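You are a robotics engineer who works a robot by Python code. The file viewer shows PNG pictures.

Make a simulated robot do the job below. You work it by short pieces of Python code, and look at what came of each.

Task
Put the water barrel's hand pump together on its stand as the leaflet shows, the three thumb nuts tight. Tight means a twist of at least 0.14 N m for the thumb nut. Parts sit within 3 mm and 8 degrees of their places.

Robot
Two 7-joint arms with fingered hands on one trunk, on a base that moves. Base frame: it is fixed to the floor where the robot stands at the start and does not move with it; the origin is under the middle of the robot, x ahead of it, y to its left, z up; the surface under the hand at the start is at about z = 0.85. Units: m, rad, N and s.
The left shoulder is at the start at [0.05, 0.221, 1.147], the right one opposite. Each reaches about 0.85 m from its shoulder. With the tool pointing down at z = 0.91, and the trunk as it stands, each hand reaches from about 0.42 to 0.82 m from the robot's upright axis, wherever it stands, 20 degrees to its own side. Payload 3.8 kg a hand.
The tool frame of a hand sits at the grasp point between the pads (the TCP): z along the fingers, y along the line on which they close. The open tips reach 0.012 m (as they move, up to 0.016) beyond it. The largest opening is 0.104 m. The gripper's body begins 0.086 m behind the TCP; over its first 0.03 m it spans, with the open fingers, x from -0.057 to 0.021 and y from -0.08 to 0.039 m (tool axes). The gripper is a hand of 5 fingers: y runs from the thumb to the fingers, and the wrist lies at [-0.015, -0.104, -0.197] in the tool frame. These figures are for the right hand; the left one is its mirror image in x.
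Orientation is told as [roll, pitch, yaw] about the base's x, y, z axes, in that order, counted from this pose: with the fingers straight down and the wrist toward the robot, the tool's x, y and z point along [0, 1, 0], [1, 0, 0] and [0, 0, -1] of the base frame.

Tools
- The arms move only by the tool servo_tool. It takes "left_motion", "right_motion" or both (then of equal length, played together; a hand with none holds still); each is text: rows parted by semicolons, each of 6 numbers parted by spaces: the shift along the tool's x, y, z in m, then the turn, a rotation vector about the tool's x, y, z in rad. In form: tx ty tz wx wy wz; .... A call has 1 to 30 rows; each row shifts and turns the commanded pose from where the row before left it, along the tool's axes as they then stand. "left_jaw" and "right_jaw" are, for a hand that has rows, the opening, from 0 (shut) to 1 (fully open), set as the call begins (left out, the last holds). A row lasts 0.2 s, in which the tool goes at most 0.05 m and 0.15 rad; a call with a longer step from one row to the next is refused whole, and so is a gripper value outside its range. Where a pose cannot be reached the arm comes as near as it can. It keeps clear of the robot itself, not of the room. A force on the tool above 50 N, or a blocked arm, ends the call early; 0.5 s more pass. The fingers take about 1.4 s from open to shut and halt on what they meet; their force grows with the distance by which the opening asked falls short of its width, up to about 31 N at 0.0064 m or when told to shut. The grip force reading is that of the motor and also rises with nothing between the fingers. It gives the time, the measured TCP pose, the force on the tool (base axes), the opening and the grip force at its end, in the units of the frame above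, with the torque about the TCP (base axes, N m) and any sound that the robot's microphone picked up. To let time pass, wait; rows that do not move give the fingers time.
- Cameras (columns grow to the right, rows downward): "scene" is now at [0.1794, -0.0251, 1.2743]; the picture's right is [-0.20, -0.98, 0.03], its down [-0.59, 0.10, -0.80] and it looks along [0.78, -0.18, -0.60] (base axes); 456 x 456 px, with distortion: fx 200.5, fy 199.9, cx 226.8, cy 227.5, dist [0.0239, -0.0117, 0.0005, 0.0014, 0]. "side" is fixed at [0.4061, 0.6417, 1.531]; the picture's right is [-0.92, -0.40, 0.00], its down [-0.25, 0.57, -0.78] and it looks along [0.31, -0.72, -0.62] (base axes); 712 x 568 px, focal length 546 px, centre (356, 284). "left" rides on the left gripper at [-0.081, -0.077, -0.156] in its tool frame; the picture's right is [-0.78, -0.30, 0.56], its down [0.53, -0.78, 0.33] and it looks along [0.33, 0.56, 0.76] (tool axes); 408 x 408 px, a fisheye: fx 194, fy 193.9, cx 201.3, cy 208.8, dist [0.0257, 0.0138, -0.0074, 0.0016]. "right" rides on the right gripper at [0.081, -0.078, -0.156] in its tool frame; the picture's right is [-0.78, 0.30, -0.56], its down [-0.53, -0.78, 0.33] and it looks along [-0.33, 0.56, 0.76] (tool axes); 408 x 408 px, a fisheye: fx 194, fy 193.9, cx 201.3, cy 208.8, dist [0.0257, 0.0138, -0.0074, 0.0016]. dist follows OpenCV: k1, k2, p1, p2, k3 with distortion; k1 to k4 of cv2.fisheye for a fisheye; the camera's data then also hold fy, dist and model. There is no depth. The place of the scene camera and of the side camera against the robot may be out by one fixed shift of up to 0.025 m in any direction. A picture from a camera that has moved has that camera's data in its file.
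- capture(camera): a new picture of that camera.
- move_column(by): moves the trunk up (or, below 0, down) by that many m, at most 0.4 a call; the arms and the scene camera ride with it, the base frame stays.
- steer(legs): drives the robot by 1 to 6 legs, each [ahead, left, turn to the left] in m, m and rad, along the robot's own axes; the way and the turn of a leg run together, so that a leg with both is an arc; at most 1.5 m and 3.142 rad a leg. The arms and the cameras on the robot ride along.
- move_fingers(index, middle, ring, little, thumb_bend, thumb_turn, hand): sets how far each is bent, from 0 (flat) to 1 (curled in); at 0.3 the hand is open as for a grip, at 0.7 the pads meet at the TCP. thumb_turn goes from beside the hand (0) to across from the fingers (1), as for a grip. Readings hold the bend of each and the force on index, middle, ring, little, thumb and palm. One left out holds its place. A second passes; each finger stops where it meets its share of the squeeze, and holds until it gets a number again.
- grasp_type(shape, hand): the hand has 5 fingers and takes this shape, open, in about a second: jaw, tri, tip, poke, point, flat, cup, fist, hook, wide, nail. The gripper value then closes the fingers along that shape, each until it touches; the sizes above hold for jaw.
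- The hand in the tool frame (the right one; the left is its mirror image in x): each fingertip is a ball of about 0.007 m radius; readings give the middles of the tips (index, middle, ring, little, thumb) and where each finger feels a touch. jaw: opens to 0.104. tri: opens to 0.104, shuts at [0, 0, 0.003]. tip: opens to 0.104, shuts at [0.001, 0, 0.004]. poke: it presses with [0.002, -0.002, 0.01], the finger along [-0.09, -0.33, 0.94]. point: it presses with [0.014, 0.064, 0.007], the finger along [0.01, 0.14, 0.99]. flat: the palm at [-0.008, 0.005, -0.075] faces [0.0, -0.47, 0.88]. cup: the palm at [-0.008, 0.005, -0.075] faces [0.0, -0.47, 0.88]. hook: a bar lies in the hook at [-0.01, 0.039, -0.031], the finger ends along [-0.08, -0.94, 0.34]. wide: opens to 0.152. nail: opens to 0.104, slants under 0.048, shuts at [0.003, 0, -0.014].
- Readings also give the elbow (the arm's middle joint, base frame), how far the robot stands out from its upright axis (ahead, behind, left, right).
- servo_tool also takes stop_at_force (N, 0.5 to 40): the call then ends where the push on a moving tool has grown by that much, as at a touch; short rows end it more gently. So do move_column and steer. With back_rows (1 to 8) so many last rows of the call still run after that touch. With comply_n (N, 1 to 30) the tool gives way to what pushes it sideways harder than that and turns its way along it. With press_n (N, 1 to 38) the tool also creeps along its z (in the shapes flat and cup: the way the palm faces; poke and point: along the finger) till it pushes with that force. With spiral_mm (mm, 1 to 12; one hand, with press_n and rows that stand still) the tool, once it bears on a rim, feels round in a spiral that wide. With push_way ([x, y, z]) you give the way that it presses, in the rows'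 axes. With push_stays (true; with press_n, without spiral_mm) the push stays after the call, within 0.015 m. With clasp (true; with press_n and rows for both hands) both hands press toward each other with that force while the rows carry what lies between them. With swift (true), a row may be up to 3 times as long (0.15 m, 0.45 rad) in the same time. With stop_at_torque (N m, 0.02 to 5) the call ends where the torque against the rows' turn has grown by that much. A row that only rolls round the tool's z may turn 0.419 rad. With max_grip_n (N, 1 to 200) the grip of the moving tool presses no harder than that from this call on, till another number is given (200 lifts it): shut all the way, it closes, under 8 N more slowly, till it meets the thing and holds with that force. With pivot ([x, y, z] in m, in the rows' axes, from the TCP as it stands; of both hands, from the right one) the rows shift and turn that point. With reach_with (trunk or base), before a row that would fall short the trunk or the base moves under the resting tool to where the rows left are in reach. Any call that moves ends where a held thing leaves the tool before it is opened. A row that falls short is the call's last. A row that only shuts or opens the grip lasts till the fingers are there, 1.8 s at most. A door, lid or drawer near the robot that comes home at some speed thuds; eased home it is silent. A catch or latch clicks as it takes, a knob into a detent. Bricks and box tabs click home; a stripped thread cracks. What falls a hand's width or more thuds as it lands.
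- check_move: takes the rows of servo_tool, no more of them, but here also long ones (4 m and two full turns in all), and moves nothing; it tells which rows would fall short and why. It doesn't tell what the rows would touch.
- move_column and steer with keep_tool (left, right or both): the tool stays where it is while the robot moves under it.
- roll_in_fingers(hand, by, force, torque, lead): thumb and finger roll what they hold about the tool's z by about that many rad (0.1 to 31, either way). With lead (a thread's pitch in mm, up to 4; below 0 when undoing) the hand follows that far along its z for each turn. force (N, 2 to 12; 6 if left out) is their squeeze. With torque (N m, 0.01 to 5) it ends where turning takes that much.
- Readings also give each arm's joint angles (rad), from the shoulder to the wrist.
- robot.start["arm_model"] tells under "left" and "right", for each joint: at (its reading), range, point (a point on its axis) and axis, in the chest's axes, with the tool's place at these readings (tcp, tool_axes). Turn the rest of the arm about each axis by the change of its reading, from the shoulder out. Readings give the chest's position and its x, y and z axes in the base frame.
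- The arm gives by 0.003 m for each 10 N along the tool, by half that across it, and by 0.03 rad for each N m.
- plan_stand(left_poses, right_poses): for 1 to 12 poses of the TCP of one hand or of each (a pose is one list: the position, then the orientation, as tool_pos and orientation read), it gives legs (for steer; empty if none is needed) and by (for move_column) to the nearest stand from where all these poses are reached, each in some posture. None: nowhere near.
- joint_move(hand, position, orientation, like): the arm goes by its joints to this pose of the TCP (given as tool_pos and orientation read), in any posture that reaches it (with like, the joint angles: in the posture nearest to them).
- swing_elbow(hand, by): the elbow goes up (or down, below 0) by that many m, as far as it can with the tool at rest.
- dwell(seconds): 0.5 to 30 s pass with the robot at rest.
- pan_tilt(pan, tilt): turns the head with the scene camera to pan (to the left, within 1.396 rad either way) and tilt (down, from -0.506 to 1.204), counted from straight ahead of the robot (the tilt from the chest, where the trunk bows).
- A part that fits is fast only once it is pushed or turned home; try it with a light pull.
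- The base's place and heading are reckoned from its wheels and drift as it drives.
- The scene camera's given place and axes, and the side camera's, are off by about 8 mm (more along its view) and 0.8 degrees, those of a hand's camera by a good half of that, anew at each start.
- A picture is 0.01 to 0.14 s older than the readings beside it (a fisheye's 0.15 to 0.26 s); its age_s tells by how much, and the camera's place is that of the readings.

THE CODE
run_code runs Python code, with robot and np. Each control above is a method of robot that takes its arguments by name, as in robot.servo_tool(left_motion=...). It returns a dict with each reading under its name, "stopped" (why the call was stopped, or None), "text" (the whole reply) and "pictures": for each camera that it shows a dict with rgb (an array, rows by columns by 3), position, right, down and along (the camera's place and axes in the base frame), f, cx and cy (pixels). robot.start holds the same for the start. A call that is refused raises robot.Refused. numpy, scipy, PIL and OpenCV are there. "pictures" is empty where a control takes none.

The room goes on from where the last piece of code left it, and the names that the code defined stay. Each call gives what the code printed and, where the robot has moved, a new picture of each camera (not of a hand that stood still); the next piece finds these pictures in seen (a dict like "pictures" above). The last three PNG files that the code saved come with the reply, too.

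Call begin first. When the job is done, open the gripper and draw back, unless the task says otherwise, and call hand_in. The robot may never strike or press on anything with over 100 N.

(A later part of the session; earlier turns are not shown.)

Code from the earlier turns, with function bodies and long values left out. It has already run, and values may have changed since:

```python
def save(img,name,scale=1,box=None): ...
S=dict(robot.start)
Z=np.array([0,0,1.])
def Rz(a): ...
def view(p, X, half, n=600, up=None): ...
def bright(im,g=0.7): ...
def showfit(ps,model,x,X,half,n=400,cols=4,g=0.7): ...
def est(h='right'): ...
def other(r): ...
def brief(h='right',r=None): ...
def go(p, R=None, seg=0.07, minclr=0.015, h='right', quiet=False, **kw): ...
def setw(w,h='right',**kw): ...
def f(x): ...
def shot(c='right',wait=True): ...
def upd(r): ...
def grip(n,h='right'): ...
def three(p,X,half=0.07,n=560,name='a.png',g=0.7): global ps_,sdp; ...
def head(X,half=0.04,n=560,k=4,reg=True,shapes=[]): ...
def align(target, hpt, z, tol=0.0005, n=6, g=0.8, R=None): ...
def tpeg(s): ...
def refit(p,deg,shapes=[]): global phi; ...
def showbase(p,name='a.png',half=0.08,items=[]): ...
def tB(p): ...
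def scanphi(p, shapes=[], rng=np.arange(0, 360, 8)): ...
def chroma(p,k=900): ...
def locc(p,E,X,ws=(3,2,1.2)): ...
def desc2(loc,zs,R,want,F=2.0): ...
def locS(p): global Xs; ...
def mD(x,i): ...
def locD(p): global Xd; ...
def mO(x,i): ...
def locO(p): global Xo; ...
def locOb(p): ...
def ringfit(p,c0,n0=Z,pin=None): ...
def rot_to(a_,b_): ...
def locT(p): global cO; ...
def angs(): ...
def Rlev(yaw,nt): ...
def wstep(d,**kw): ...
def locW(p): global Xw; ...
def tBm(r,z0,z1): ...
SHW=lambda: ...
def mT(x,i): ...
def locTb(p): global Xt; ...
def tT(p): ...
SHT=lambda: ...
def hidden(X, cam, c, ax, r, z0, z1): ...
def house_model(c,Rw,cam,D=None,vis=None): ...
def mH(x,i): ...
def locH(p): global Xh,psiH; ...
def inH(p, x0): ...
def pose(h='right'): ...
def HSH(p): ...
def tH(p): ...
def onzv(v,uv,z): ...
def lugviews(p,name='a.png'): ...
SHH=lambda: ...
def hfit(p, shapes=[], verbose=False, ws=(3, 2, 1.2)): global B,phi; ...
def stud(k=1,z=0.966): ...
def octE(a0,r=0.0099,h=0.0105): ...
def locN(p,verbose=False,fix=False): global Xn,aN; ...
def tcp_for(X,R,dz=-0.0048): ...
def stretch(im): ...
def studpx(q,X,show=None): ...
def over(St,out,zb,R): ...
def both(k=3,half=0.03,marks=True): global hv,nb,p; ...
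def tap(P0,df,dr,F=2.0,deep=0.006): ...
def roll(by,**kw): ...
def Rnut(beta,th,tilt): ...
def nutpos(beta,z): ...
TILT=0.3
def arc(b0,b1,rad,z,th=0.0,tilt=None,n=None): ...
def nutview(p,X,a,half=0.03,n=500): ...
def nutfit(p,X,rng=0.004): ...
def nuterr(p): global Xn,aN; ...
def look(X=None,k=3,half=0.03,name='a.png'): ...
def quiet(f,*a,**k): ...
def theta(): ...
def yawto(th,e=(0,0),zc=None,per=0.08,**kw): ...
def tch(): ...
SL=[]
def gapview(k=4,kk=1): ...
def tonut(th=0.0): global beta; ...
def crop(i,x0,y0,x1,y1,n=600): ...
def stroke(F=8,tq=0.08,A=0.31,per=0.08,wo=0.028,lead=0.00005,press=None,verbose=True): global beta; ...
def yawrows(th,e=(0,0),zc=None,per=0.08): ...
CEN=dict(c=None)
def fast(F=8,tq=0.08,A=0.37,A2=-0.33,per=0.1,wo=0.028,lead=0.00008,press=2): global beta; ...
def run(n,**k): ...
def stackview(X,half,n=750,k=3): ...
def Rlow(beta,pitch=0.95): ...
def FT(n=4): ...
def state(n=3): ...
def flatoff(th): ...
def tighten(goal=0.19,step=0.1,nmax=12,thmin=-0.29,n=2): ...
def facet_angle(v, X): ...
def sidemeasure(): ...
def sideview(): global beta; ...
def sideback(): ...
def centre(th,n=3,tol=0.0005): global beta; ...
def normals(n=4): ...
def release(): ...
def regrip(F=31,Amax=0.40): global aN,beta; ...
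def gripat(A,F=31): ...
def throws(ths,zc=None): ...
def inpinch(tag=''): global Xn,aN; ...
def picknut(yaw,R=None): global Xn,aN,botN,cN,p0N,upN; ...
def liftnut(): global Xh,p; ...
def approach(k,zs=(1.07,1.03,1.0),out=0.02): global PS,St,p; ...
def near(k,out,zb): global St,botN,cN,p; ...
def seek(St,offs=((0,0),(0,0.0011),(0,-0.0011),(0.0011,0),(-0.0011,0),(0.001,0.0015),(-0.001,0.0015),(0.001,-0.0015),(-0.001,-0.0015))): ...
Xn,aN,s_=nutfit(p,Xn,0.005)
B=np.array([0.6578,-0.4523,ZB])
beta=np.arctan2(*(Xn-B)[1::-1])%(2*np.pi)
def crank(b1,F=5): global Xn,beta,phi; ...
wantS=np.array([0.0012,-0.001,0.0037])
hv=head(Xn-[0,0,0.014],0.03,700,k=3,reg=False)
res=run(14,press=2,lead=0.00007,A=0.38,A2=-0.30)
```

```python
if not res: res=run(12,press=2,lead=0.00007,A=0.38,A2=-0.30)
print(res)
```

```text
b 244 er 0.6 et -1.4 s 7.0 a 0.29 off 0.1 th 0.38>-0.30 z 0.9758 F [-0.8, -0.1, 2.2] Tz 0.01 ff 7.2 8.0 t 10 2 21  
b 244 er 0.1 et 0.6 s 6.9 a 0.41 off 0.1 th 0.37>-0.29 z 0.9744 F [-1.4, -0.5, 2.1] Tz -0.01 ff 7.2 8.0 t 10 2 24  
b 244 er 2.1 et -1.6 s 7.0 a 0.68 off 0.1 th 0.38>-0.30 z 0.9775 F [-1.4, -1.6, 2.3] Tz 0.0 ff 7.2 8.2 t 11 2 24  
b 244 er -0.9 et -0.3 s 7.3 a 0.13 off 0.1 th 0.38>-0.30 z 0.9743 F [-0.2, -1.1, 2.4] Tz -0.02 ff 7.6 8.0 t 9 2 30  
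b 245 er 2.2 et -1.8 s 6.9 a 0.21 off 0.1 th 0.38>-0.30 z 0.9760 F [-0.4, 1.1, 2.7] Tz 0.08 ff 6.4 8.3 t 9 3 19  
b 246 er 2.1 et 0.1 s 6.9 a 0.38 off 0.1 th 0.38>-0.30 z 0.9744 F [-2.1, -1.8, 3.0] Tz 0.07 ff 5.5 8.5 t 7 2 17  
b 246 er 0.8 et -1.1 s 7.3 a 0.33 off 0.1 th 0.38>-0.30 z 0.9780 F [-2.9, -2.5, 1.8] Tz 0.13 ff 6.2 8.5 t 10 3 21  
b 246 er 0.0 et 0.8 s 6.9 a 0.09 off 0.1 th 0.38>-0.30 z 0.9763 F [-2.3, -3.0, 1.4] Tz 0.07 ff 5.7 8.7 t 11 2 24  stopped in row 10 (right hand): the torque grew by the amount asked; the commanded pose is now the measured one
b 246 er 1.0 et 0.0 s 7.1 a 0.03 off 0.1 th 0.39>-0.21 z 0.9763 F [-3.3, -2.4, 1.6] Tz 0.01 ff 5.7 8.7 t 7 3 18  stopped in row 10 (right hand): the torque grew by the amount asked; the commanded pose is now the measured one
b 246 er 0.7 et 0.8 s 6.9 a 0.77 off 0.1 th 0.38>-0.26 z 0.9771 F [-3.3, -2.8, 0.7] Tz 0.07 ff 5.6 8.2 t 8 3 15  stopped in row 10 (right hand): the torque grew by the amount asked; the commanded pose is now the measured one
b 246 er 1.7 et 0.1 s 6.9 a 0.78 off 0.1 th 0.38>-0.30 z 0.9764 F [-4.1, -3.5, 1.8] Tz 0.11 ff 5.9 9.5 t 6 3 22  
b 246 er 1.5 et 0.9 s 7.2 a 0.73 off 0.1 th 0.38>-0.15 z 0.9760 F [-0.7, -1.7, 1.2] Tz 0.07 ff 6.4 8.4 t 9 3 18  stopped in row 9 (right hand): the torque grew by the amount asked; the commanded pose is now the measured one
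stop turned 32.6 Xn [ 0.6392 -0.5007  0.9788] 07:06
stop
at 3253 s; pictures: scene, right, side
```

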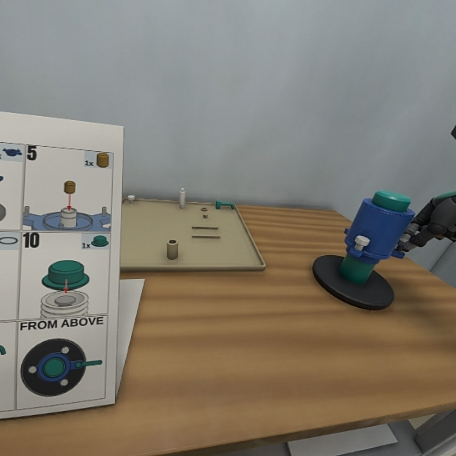

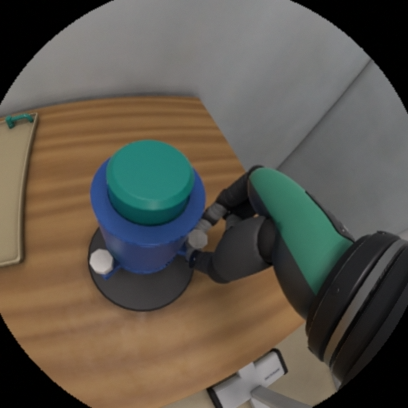

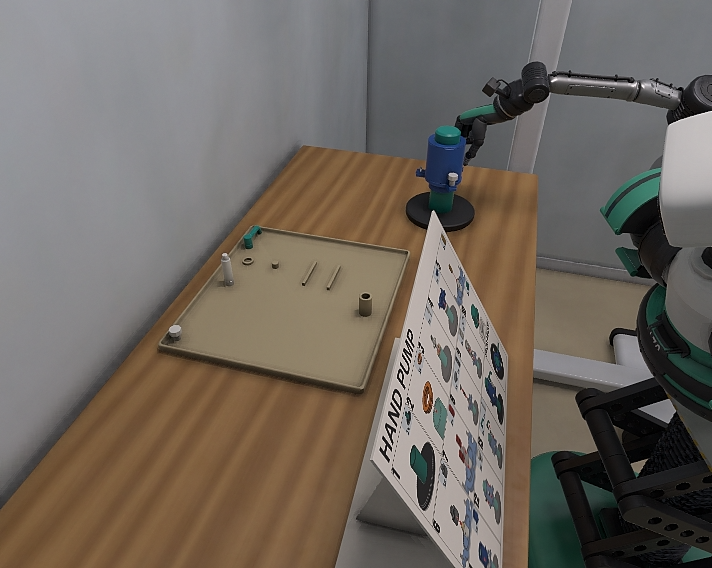

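```python
quiet(yawto,theta()+0.1); quiet(setw,0.029); AB=sideview()
o=Rz(beta)@[1.,0,0]; go(Xn+o*0.08+[0,0,0.0],Rnut(beta,0.0,TILT),quiet=True)
other(robot.grasp_type(shape='tri',hand='right')); upd(robot.dwell(seconds=1))
for w_ in (0.035,0.026,0.016,0.008):
    quiet(setw,w_,max_grip_n=8); upd(robot.dwell(seconds=1)); print(w_,S['right_width'],(np.array(S['right_fingertips'])*1e3).round(1).tolist())
quiet(setw,0.016); p=shot(); hv=head(p['tcp'],0.05,600,k=2,reg=False)
save(bright(np.hstack([view(p,p['tcp'],0.05,600)['rgb'],hv['rgb'],view(shot('side',False),p['tcp'],0.06,600)['rgb']])),'b.png')
```

```text
elev 48.78592875830644
beta 248.3 top-fit a-beta 0.09 facets a-beta 0.19
0.035 0.035 [[8.3, 24.8, 3.8], [-9.7, 25.4, 4.1], [-24.9, -7.9, -55.0], [-36.2, -8.2, -61.4], [-0.3, -25.3, 3.3]]
0.026 0.027 [[8.9, 19.9, 5.1], [-10.0, 20.0, 3.7], [-24.9, -7.9, -55.0], [-37.4, -7.3, -62.6], [0.4, -21.5, 2.6]]
0.016 0.0138 [[9.0, 14.9, 3.6], [-9.7, 15.3, 5.0], [-25.0, -6.7, -55.3], [-37.4, -7.3, -62.6], [0.4, -16.4, 2.9]]
0.008 0.0085 [[9.2, 11.0, 4.6], [-9.4, 10.7, 3.5], [-25.0, -6.7, -55.3], [-36.9, -8.9, -60.8], [0.1, -12.1, 3.9]]
at 3280 s; pictures: scene, right, side, a.png, b.png
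```

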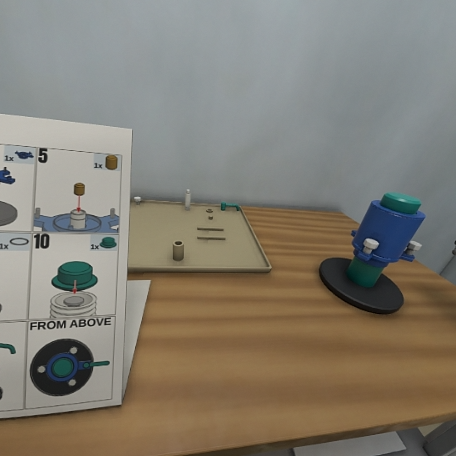

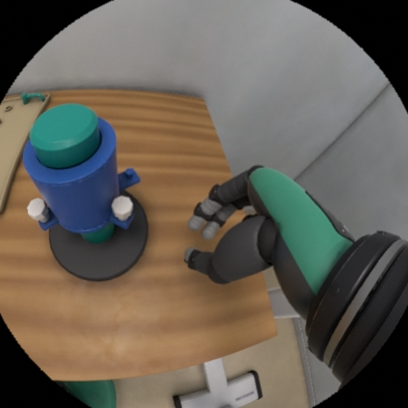

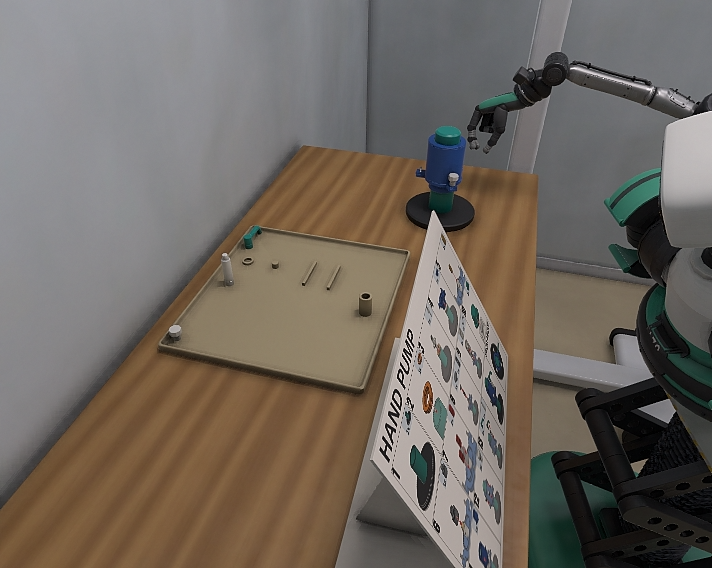

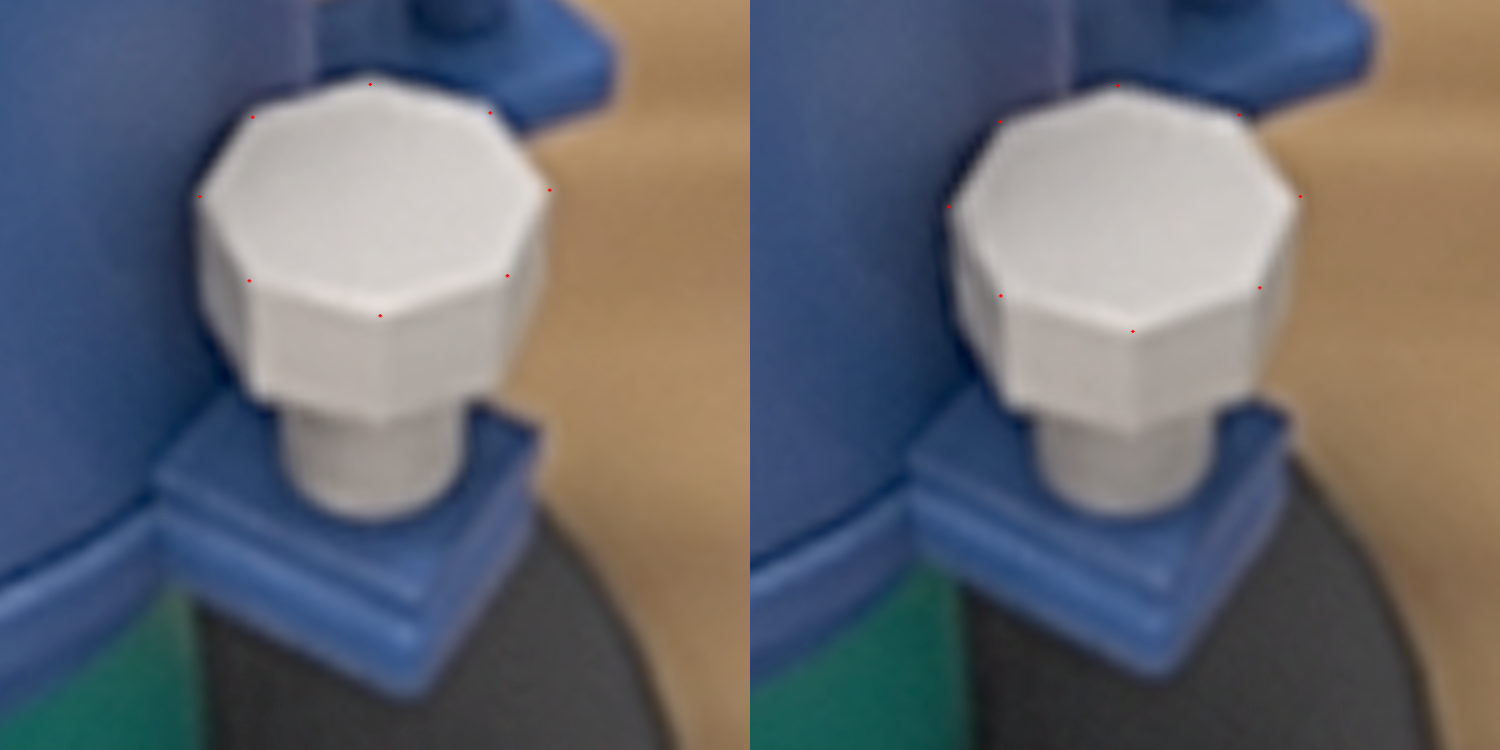

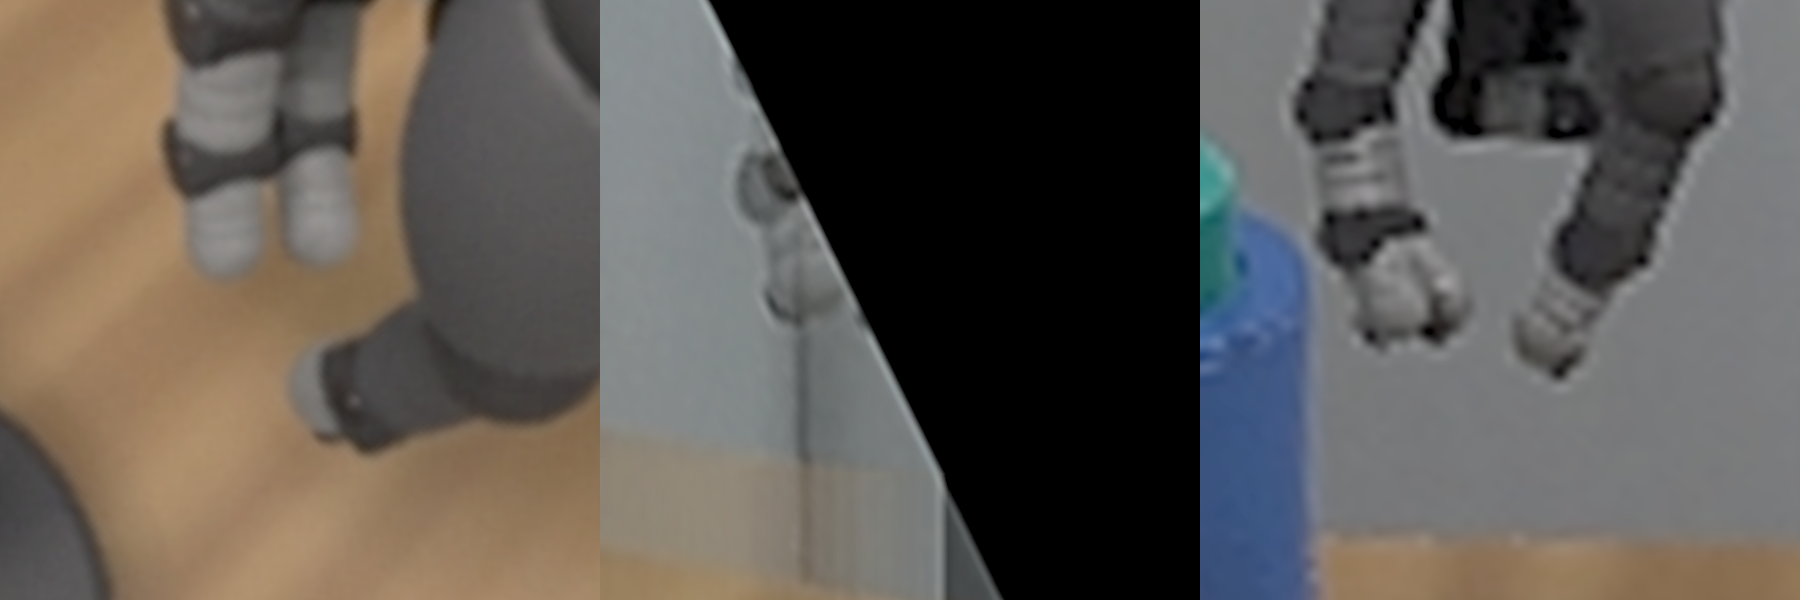

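```python
def state(n=3):
    F,T=FT(n); p0,Ra=est(); o=Rz(beta)@[1.,0,0]; tg=np.cross(Z,o); Tn=T[2]+np.cross(-(Ra@wantS),F)[2]
    tp=(np.array(S['right_fingertips'])*1e3).round(1); Tc=S.get('right_touch') or [None]*5; k=(0,1,4) if S['right_shape']!='tip' else (0,4)
    print('th %.2f Tn %.3f Fr %.1f Ft %.1f (%.3f) Fz %.1f ff'%(theta(),Tn,F@o,F@tg,-(F@tg)*0.0512,F[2]),[S['right_finger forces'][i] for i in k],'tips',[tp[i].tolist() for i in k],'touch',[None if Tc[i] is None else (np.array(Tc[i])*1e3).round(1).tolist() for i in k])
    return Tn,F@o,F@tg,F[2]
wantV=np.array([-0.0002,0.0009,0.0038]); wantS=wantV.copy(); Xn[2]=0.9792
quiet(setw,0.028); o=Rz(beta)@[1.,0,0]
go(Xn+o*0.02+[0,0,0.025],Rnut(beta,-0.14,TILT),quiet=True); tonut(-0.14); centre(-0.14,n=2)
print(S['right_finger forces']); IM=[]; inpinch()
quiet(grip,5); upd(robot.dwell(seconds=1)); state(2); inpinch()
look()
```

```text
nut [ 0.638  -0.4996  0.9792] s 7.4
  nut [ 0.6384 -0.4999  0.9792] s 6.2
  nut [ 0.639  -0.5001  0.9792] s 6.5
  centre [ 0.1 -0.1]
[0.0, 0.0, 0.0, 0.0, 0.0, 0.1]
   in pinch: inward 0.0 tang 0.2 s 6.5 nut r 51.2
th -0.14 Tn -0.005 Fr 0.1 Ft 0.1 (-0.003) Fz -0.0 ff [3.1, 1.8, 4.9] tips [[9.3, 13.2, 4.0], [-8.6, 13.8, 3.5], [0.1, -15.8, 2.9]] touch [[5.5, 9.7, 3.8], [-5.7, 7.9, 4.8], [-0.4, -10.2, 2.9]]
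   in pinch: inward -0.3 tang -1.6 s 5.4 nut r 51.5
at 3298 s; pictures: scene, right, side, a.png
```

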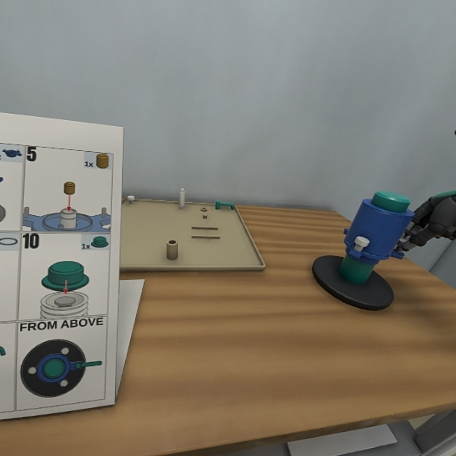

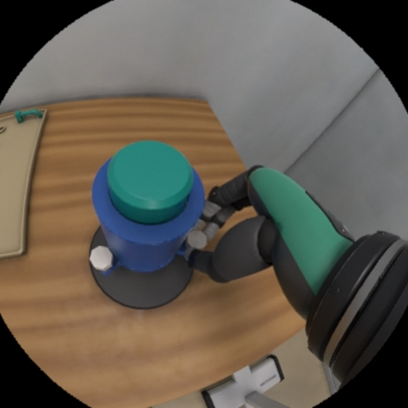

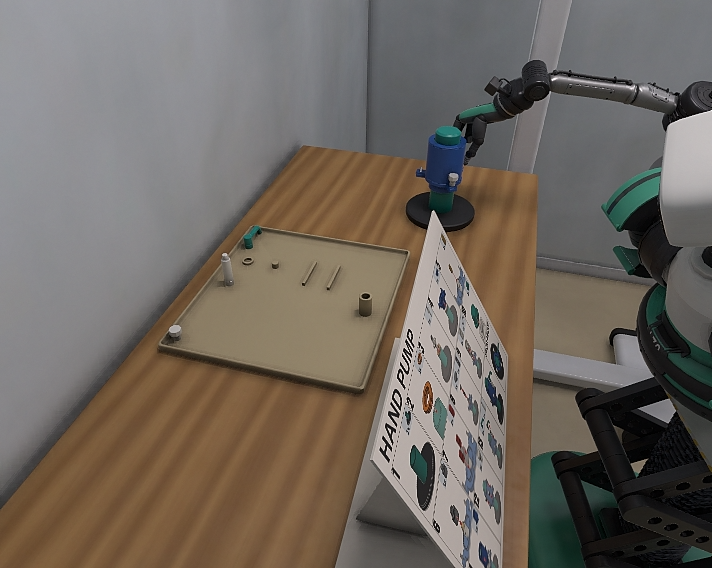

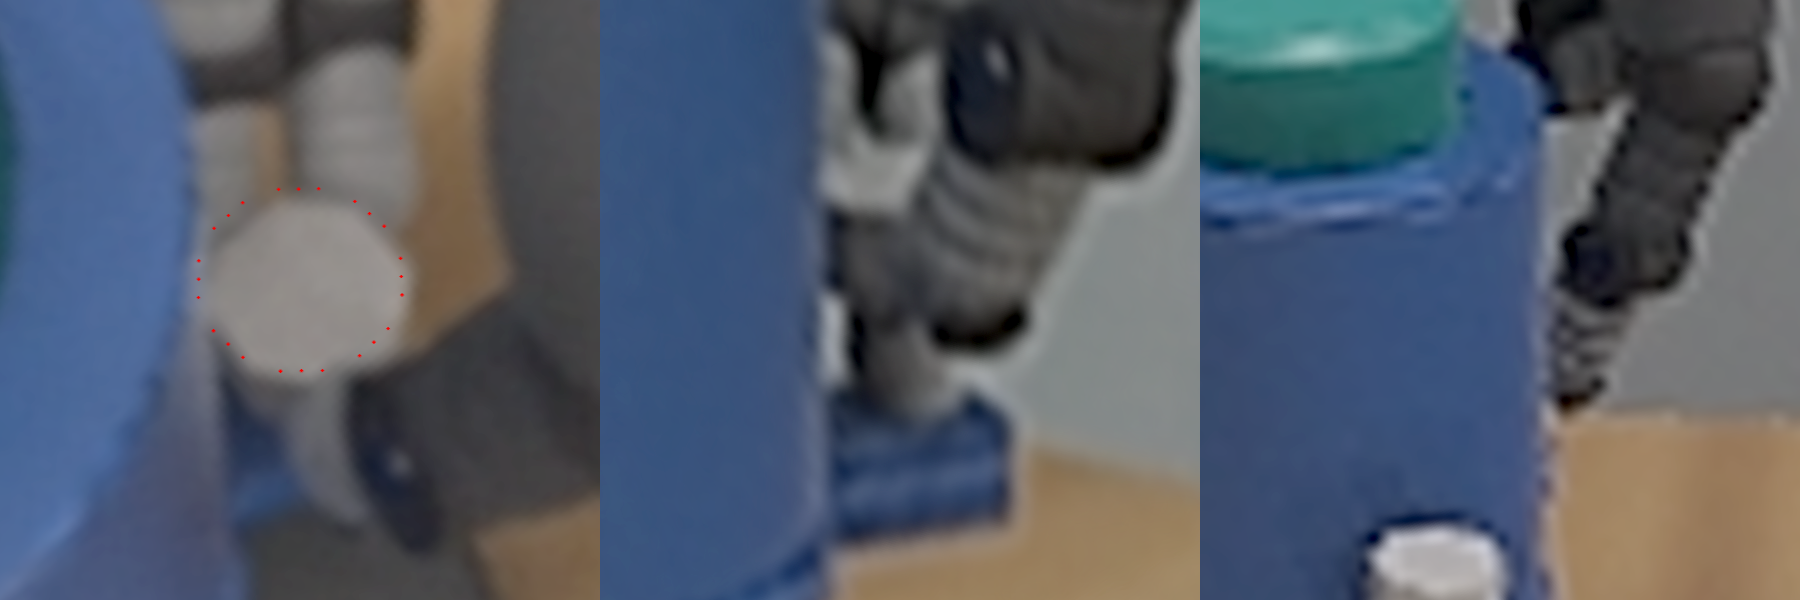

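```python
wantS=np.array([-0.0002,0.0002,0.0038]); ok=True
for F_ in (12,20,31):
    quiet(grip,F_); Tn,Fr,Ft,Fz=state(2); tp=np.array(S['right_fingertips'])
    if tp[0,0]-tp[1,0]>0.0235 or abs(Fr)>3: ok=False; break
if ok:
    for st in (0.08,0.08,0.07,0.06):
        quiet(yawto,theta()-st,per=0.04); Tn,Fr,Ft,Fz=state(2)
        if abs(Fr)>4 or tch() is None or (Tn-Ft*0.0512)/2>0.18: break
look(k=2)
```

```text
th -0.14 Tn -0.054 Fr 2.4 Ft 0.3 (-0.014) Fz 0.3 ff [8.5, 11.4, 9.0] tips [[9.9, 12.1, 5.8], [-9.7, 9.0, 2.9], [1.1, -8.6, 1.1]] touch [[9.3, 11.2, 3.9], [-6.3, 7.8, 8.5], [1.2, -5.8, 2.0]]
th -0.14 Tn -0.039 Fr 3.9 Ft -0.6 (0.028) Fz 2.7 ff [0.0, 0.0, 0.0] tips [[9.8, -1.5, 2.9], [-10.6, -8.5, -5.0], [1.1, 16.7, -8.0]] touch [None, None, None]
at 3307 s; pictures: scene, right, side, a.png
```

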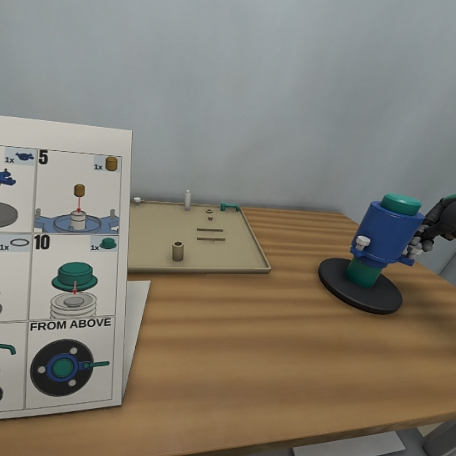

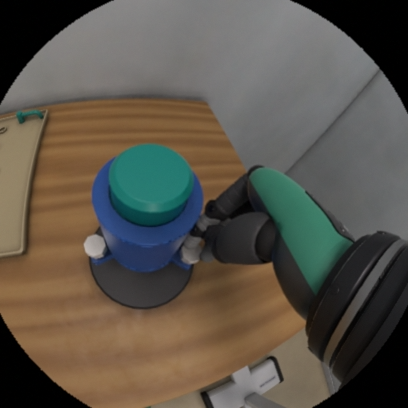

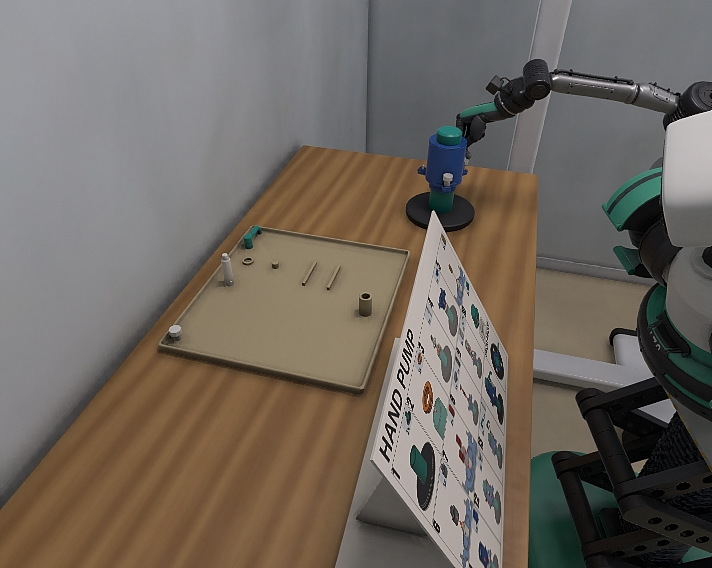

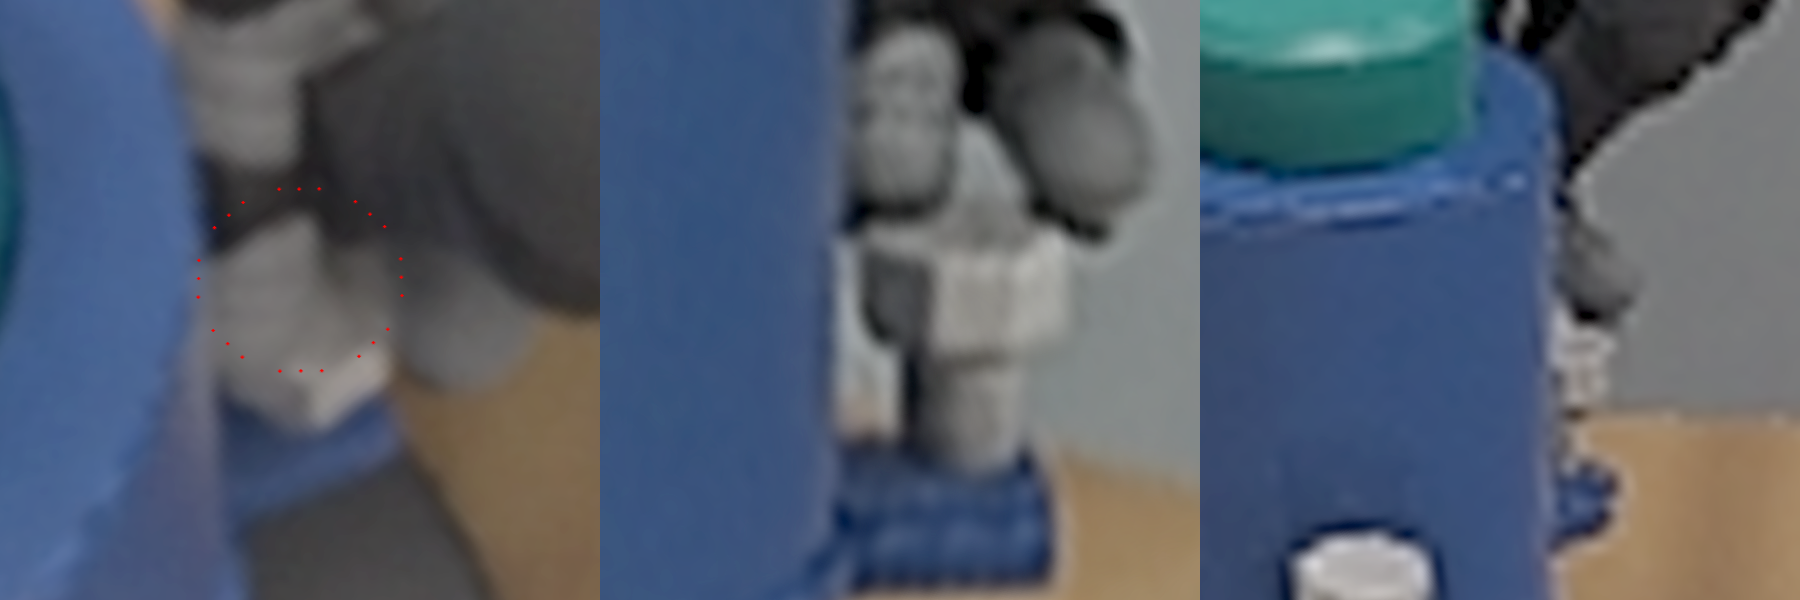

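```python
o=Rz(beta)@[1.,0,0]
quiet(wstep,[o*0.001+[0,0,0.002]]*4+[o*0.004+[0,0,0.006]]*4); brief(); quiet(setw,0.032,max_grip_n=8); upd(robot.dwell(seconds=1))
p=shot(); Bk=B.copy(); phi=np.radians(240-300); m,x=hfit(p,verbose=True,ws=(6,4,2,1.2)); print(B,np.degrees(phi))
Xn=np.r_[stud(2)[:2],Xn[2]]; B=Bk; Xn,aN,s_=nutfit(p,Xn,0.006); beta=np.arctan2(*(Xn-B)[1::-1])%(2*np.pi); print(Xn,aN,s_,np.degrees(beta),np.linalg.norm((Xn-B)[:2]))
three(p,np.r_[B[:2],0.96],0.12,600,name='b.png')
```

```text
right t=3308 pos [ 0.6374 -0.5009  0.9793] ori [ 0.302 -0.001 -0.508] F [-0.3, -0.7, 1.4] T [-0.04, 0.03, -0.01] w 0.0001 grip 19.5 ff [1.1, 3.1, 0.0, 0.0, 0.0, 0.0]
fit [ 0.658  -0.4522 -1.1218] n 28 med 0.30
[ 0.658  -0.4522  0.9508] -64.27352849314583
[ 0.6238 -0.4976  0.9792] 0.08672697069659474 1.2961236377198264 233.09236514824505 0.056674247203302476
at 3311 s; pictures: scene, right, side, b.png
```

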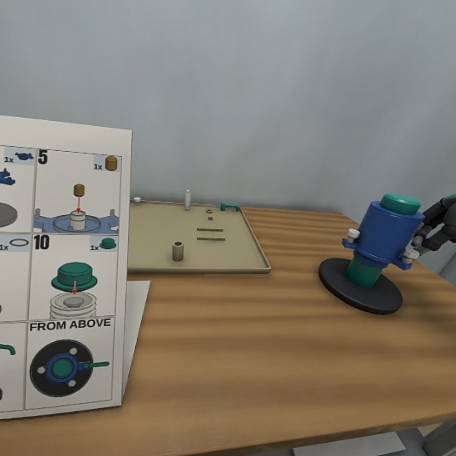

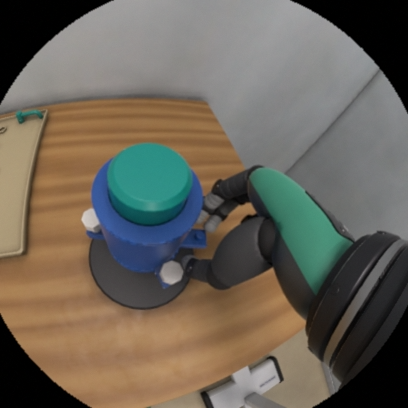

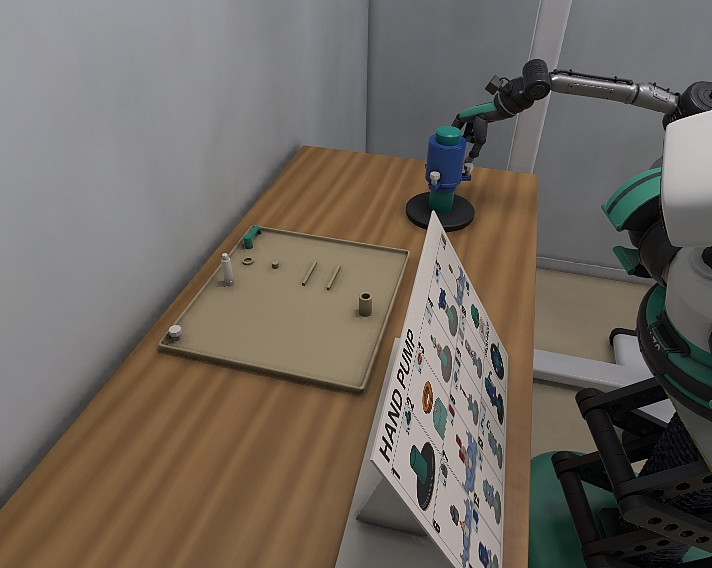

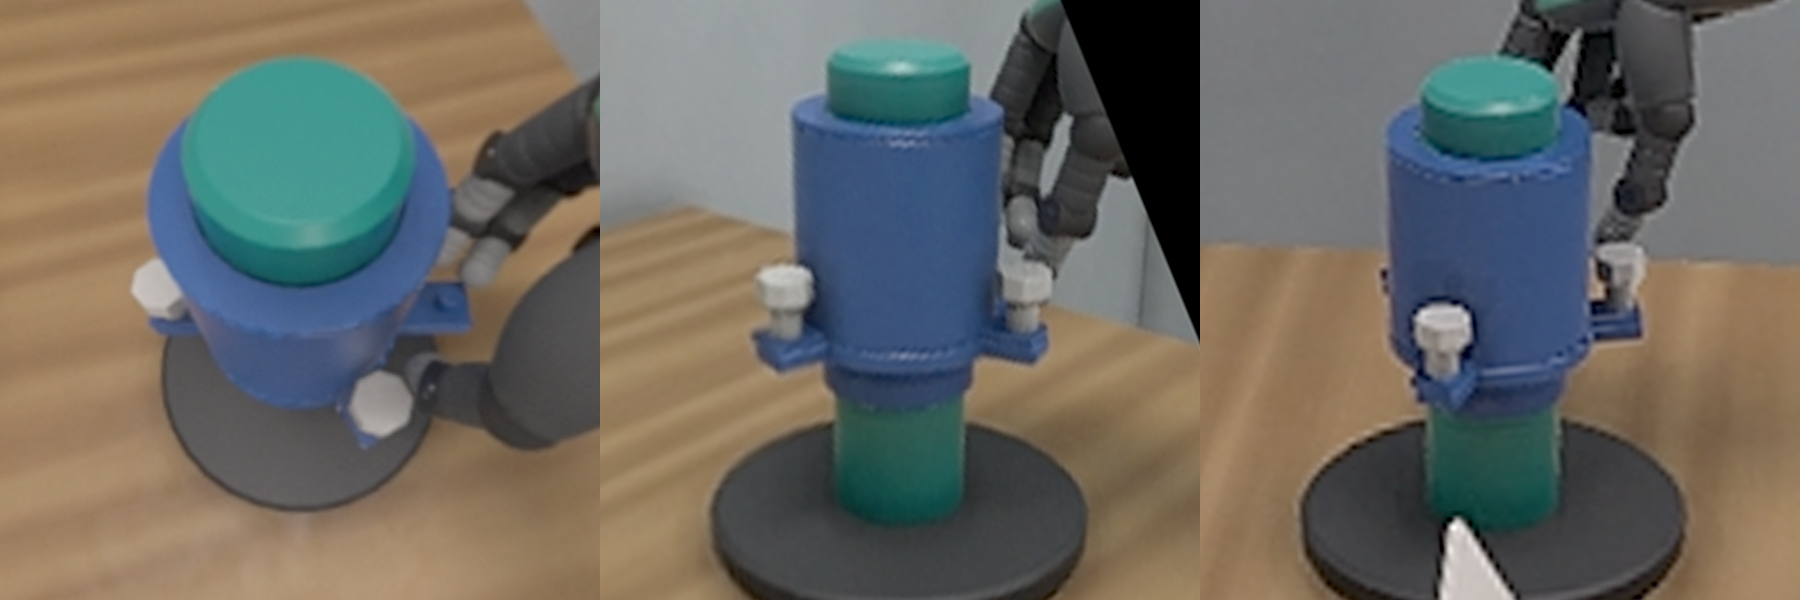

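```python
o=Rz(np.radians(248))@[1.,0,0]
wstep([o*0.002+[0,0,0.002]]*4+[o*0.004+[0,0,0.006]]*5,stop_at_force=2); brief()
p=shot(); Bk=B.copy(); phi=np.radians(-97); m,x=hfit(p,verbose=True,ws=(6,4,2,1.2)); print(B,np.degrees(phi))
Xn=np.r_[stud(2)[:2],0.9792]; B=Bk; Xn,aN,s_=nutfit(p,Xn,0.006); b1=np.arctan2(*(Xn-B)[1::-1])%(2*np.pi); print(Xn,aN,s_,np.degrees(b1),np.linalg.norm((Xn-B)[:2]))
save(showfit([p],m,x,np.r_[B[:2],0.97],0.11,700),'a.png'); beta=np.radians(248)
```

```text
right t=3314 pos [ 0.6264 -0.5269  1.018 ] ori [ 0.301 -0.    -0.51 ] F [-0.6, 0.4, 0.8] T [-0.01, -0.02, 0.01] w 0.0326 grip 0.0 ff [0.0, 0.1, 0.0, 0.0, 0.0, 0.1]
fit [ 0.6584 -0.4531 -1.6987] n 37 med 0.22
[ 0.6584 -0.4531  0.9508] -97.32681634401108
[ 0.6092 -0.4734  0.9792] 0.28804766259944586 9.256898267530856 203.4632664337714 0.053003289176919544
at 3315 s; pictures: scene, right, side, a.png
```

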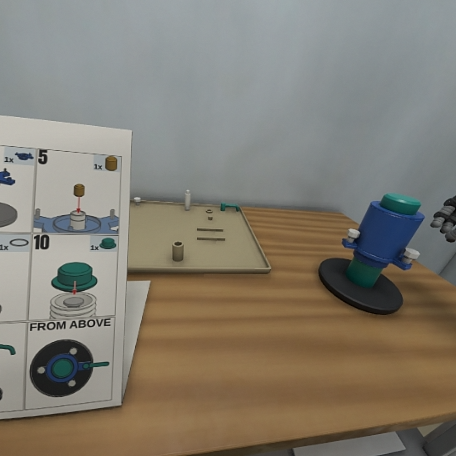

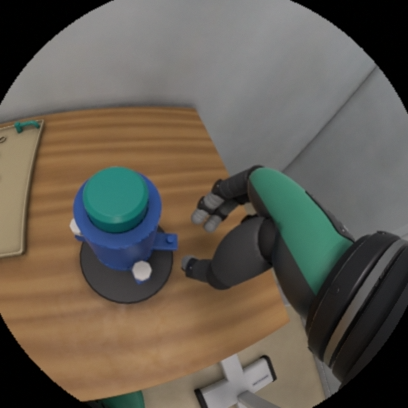

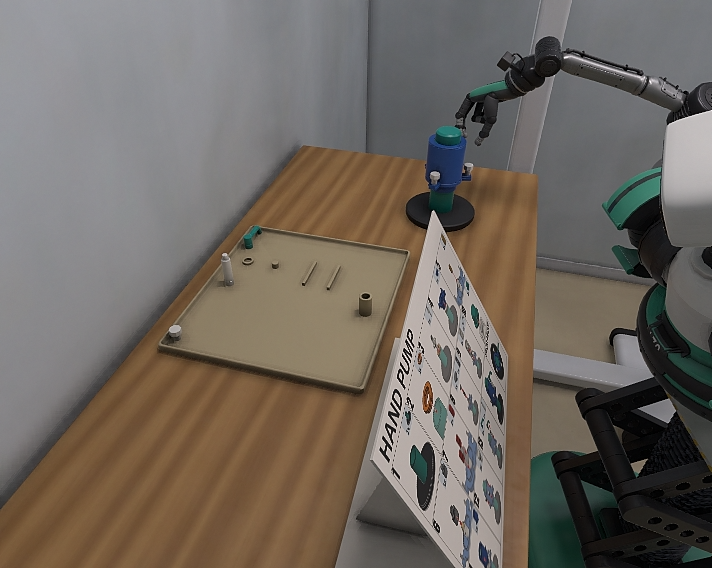

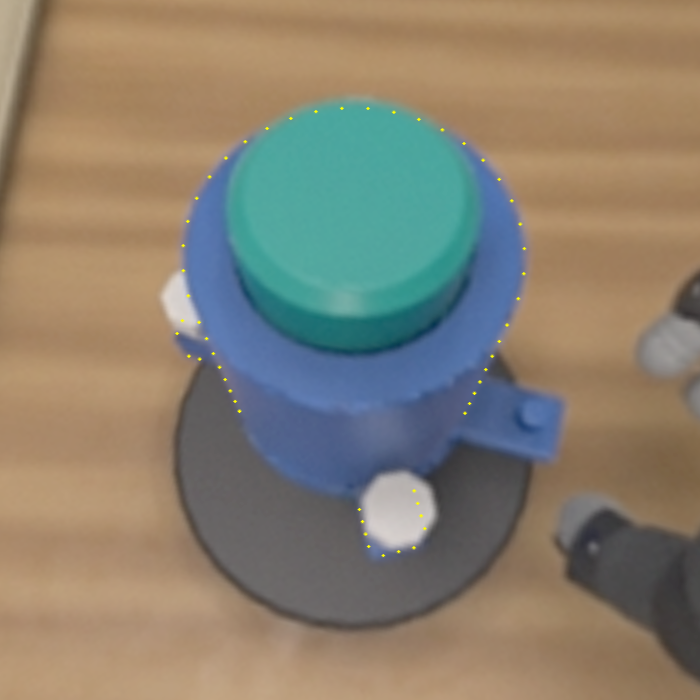

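```python
other(robot.grasp_type(shape='tip',hand='right')); upd(robot.dwell(seconds=1)); quiet(setw,0.03,max_grip_n=8); upd(robot.dwell(seconds=1))
wantS=np.array([-0.0003,0.0,0.0037])
arc(np.radians(240),b1,0.08,1.015,0.0); beta=b1
AB=sideview()
```

```text
right q [1.297, 2.278, -0.517, 2.293, 1.538, -1.614, 1.869] elbow uv [ 0.117 -0.625] z 1.134 clr ('core', 16, 0.104) chest z 1.0251
NOT MOVED: right hand would fall short: row 1, 2 (row 1: joint 4 at its end (1 is at the shoulder); short by 0.011 m and 0.035 rad; the last pose is in reach with the trunk moved by -0.05 m; with reach_with the robot looks for a place from which the rows are in reach)
Traceback (most recent call last):
  File "code271", line 5, in <module>
    AB=sideview()
  File "code241", line 12, in sideview
    go(Xn+o*0.08+[0,0,-0.01],R_,quiet=True); go(Xn+o*0.105+[0,0,-0.075],R2,quiet=True)
                                             ~~^^^^^^^^^^^^^^^^^^^^^^^^^^^^^^^^^^^^^^^
  File "code37", line 6, in go
    if 'every row' not in t: print('NOT MOVED:',t); raise RuntimeError('reach')
                                                    ^^^^^^^^^^^^^^^^^^^^^^^^^^^
RuntimeError: reach
at 3327 s; pictures: scene, right, side
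```

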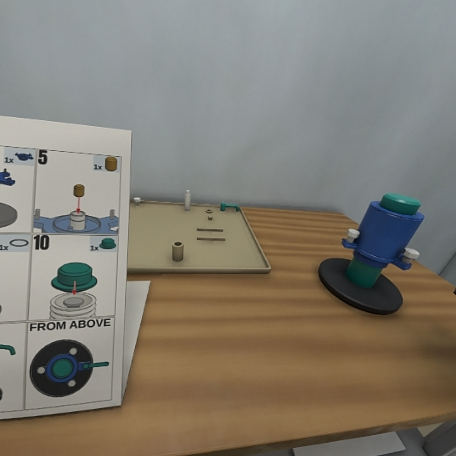

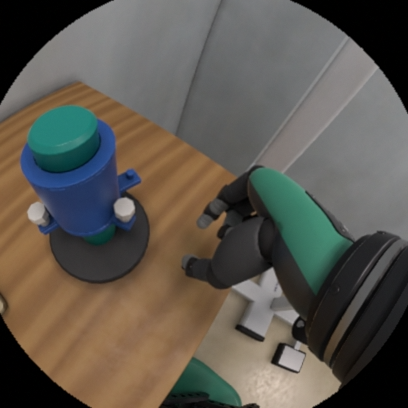

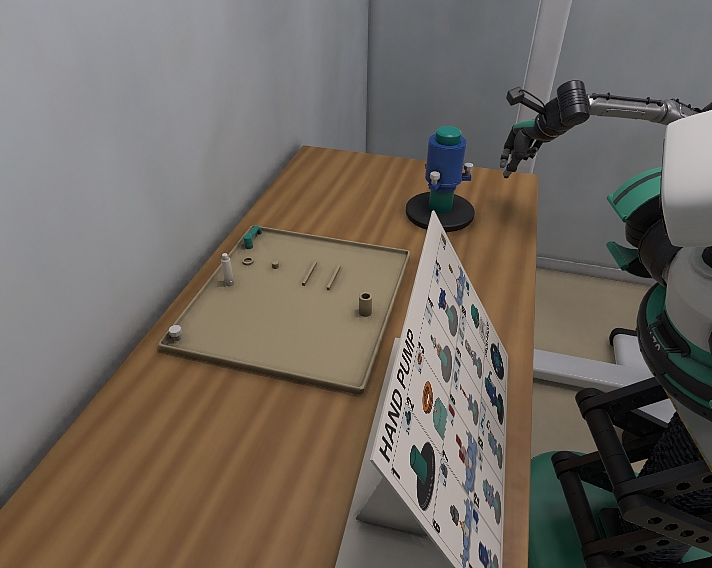

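```python
wantS=np.array([0.0006,-0.0008,0.0037]); sideback(); crank(np.radians(245)); AB=sideview()
```

```text
nut [ 0.6083 -0.4714  0.9792] s 7.6
  nut [ 0.6089 -0.4703  0.9792] s 6.2
  nut [ 0.6089 -0.4711  0.9792] s 5.8
  centre [ 1.  -0.4]
  centre [-0.  -0.4]
216 [-1.1, 0.5, -0.7] 5.8 ('core', 16, 0.061)
231 [-1.6, -0.6, 0.0] 5.6 ('core', 16, 0.061)
245 [0.9, 1.4, 0.1] 6.0 ('core', 16, 0.063)
elev 49.31122456557261
beta 244.1 top-fit a-beta 0.02 facets a-beta 0.69
at 3353 s; pictures: scene, right, side, a.png
```

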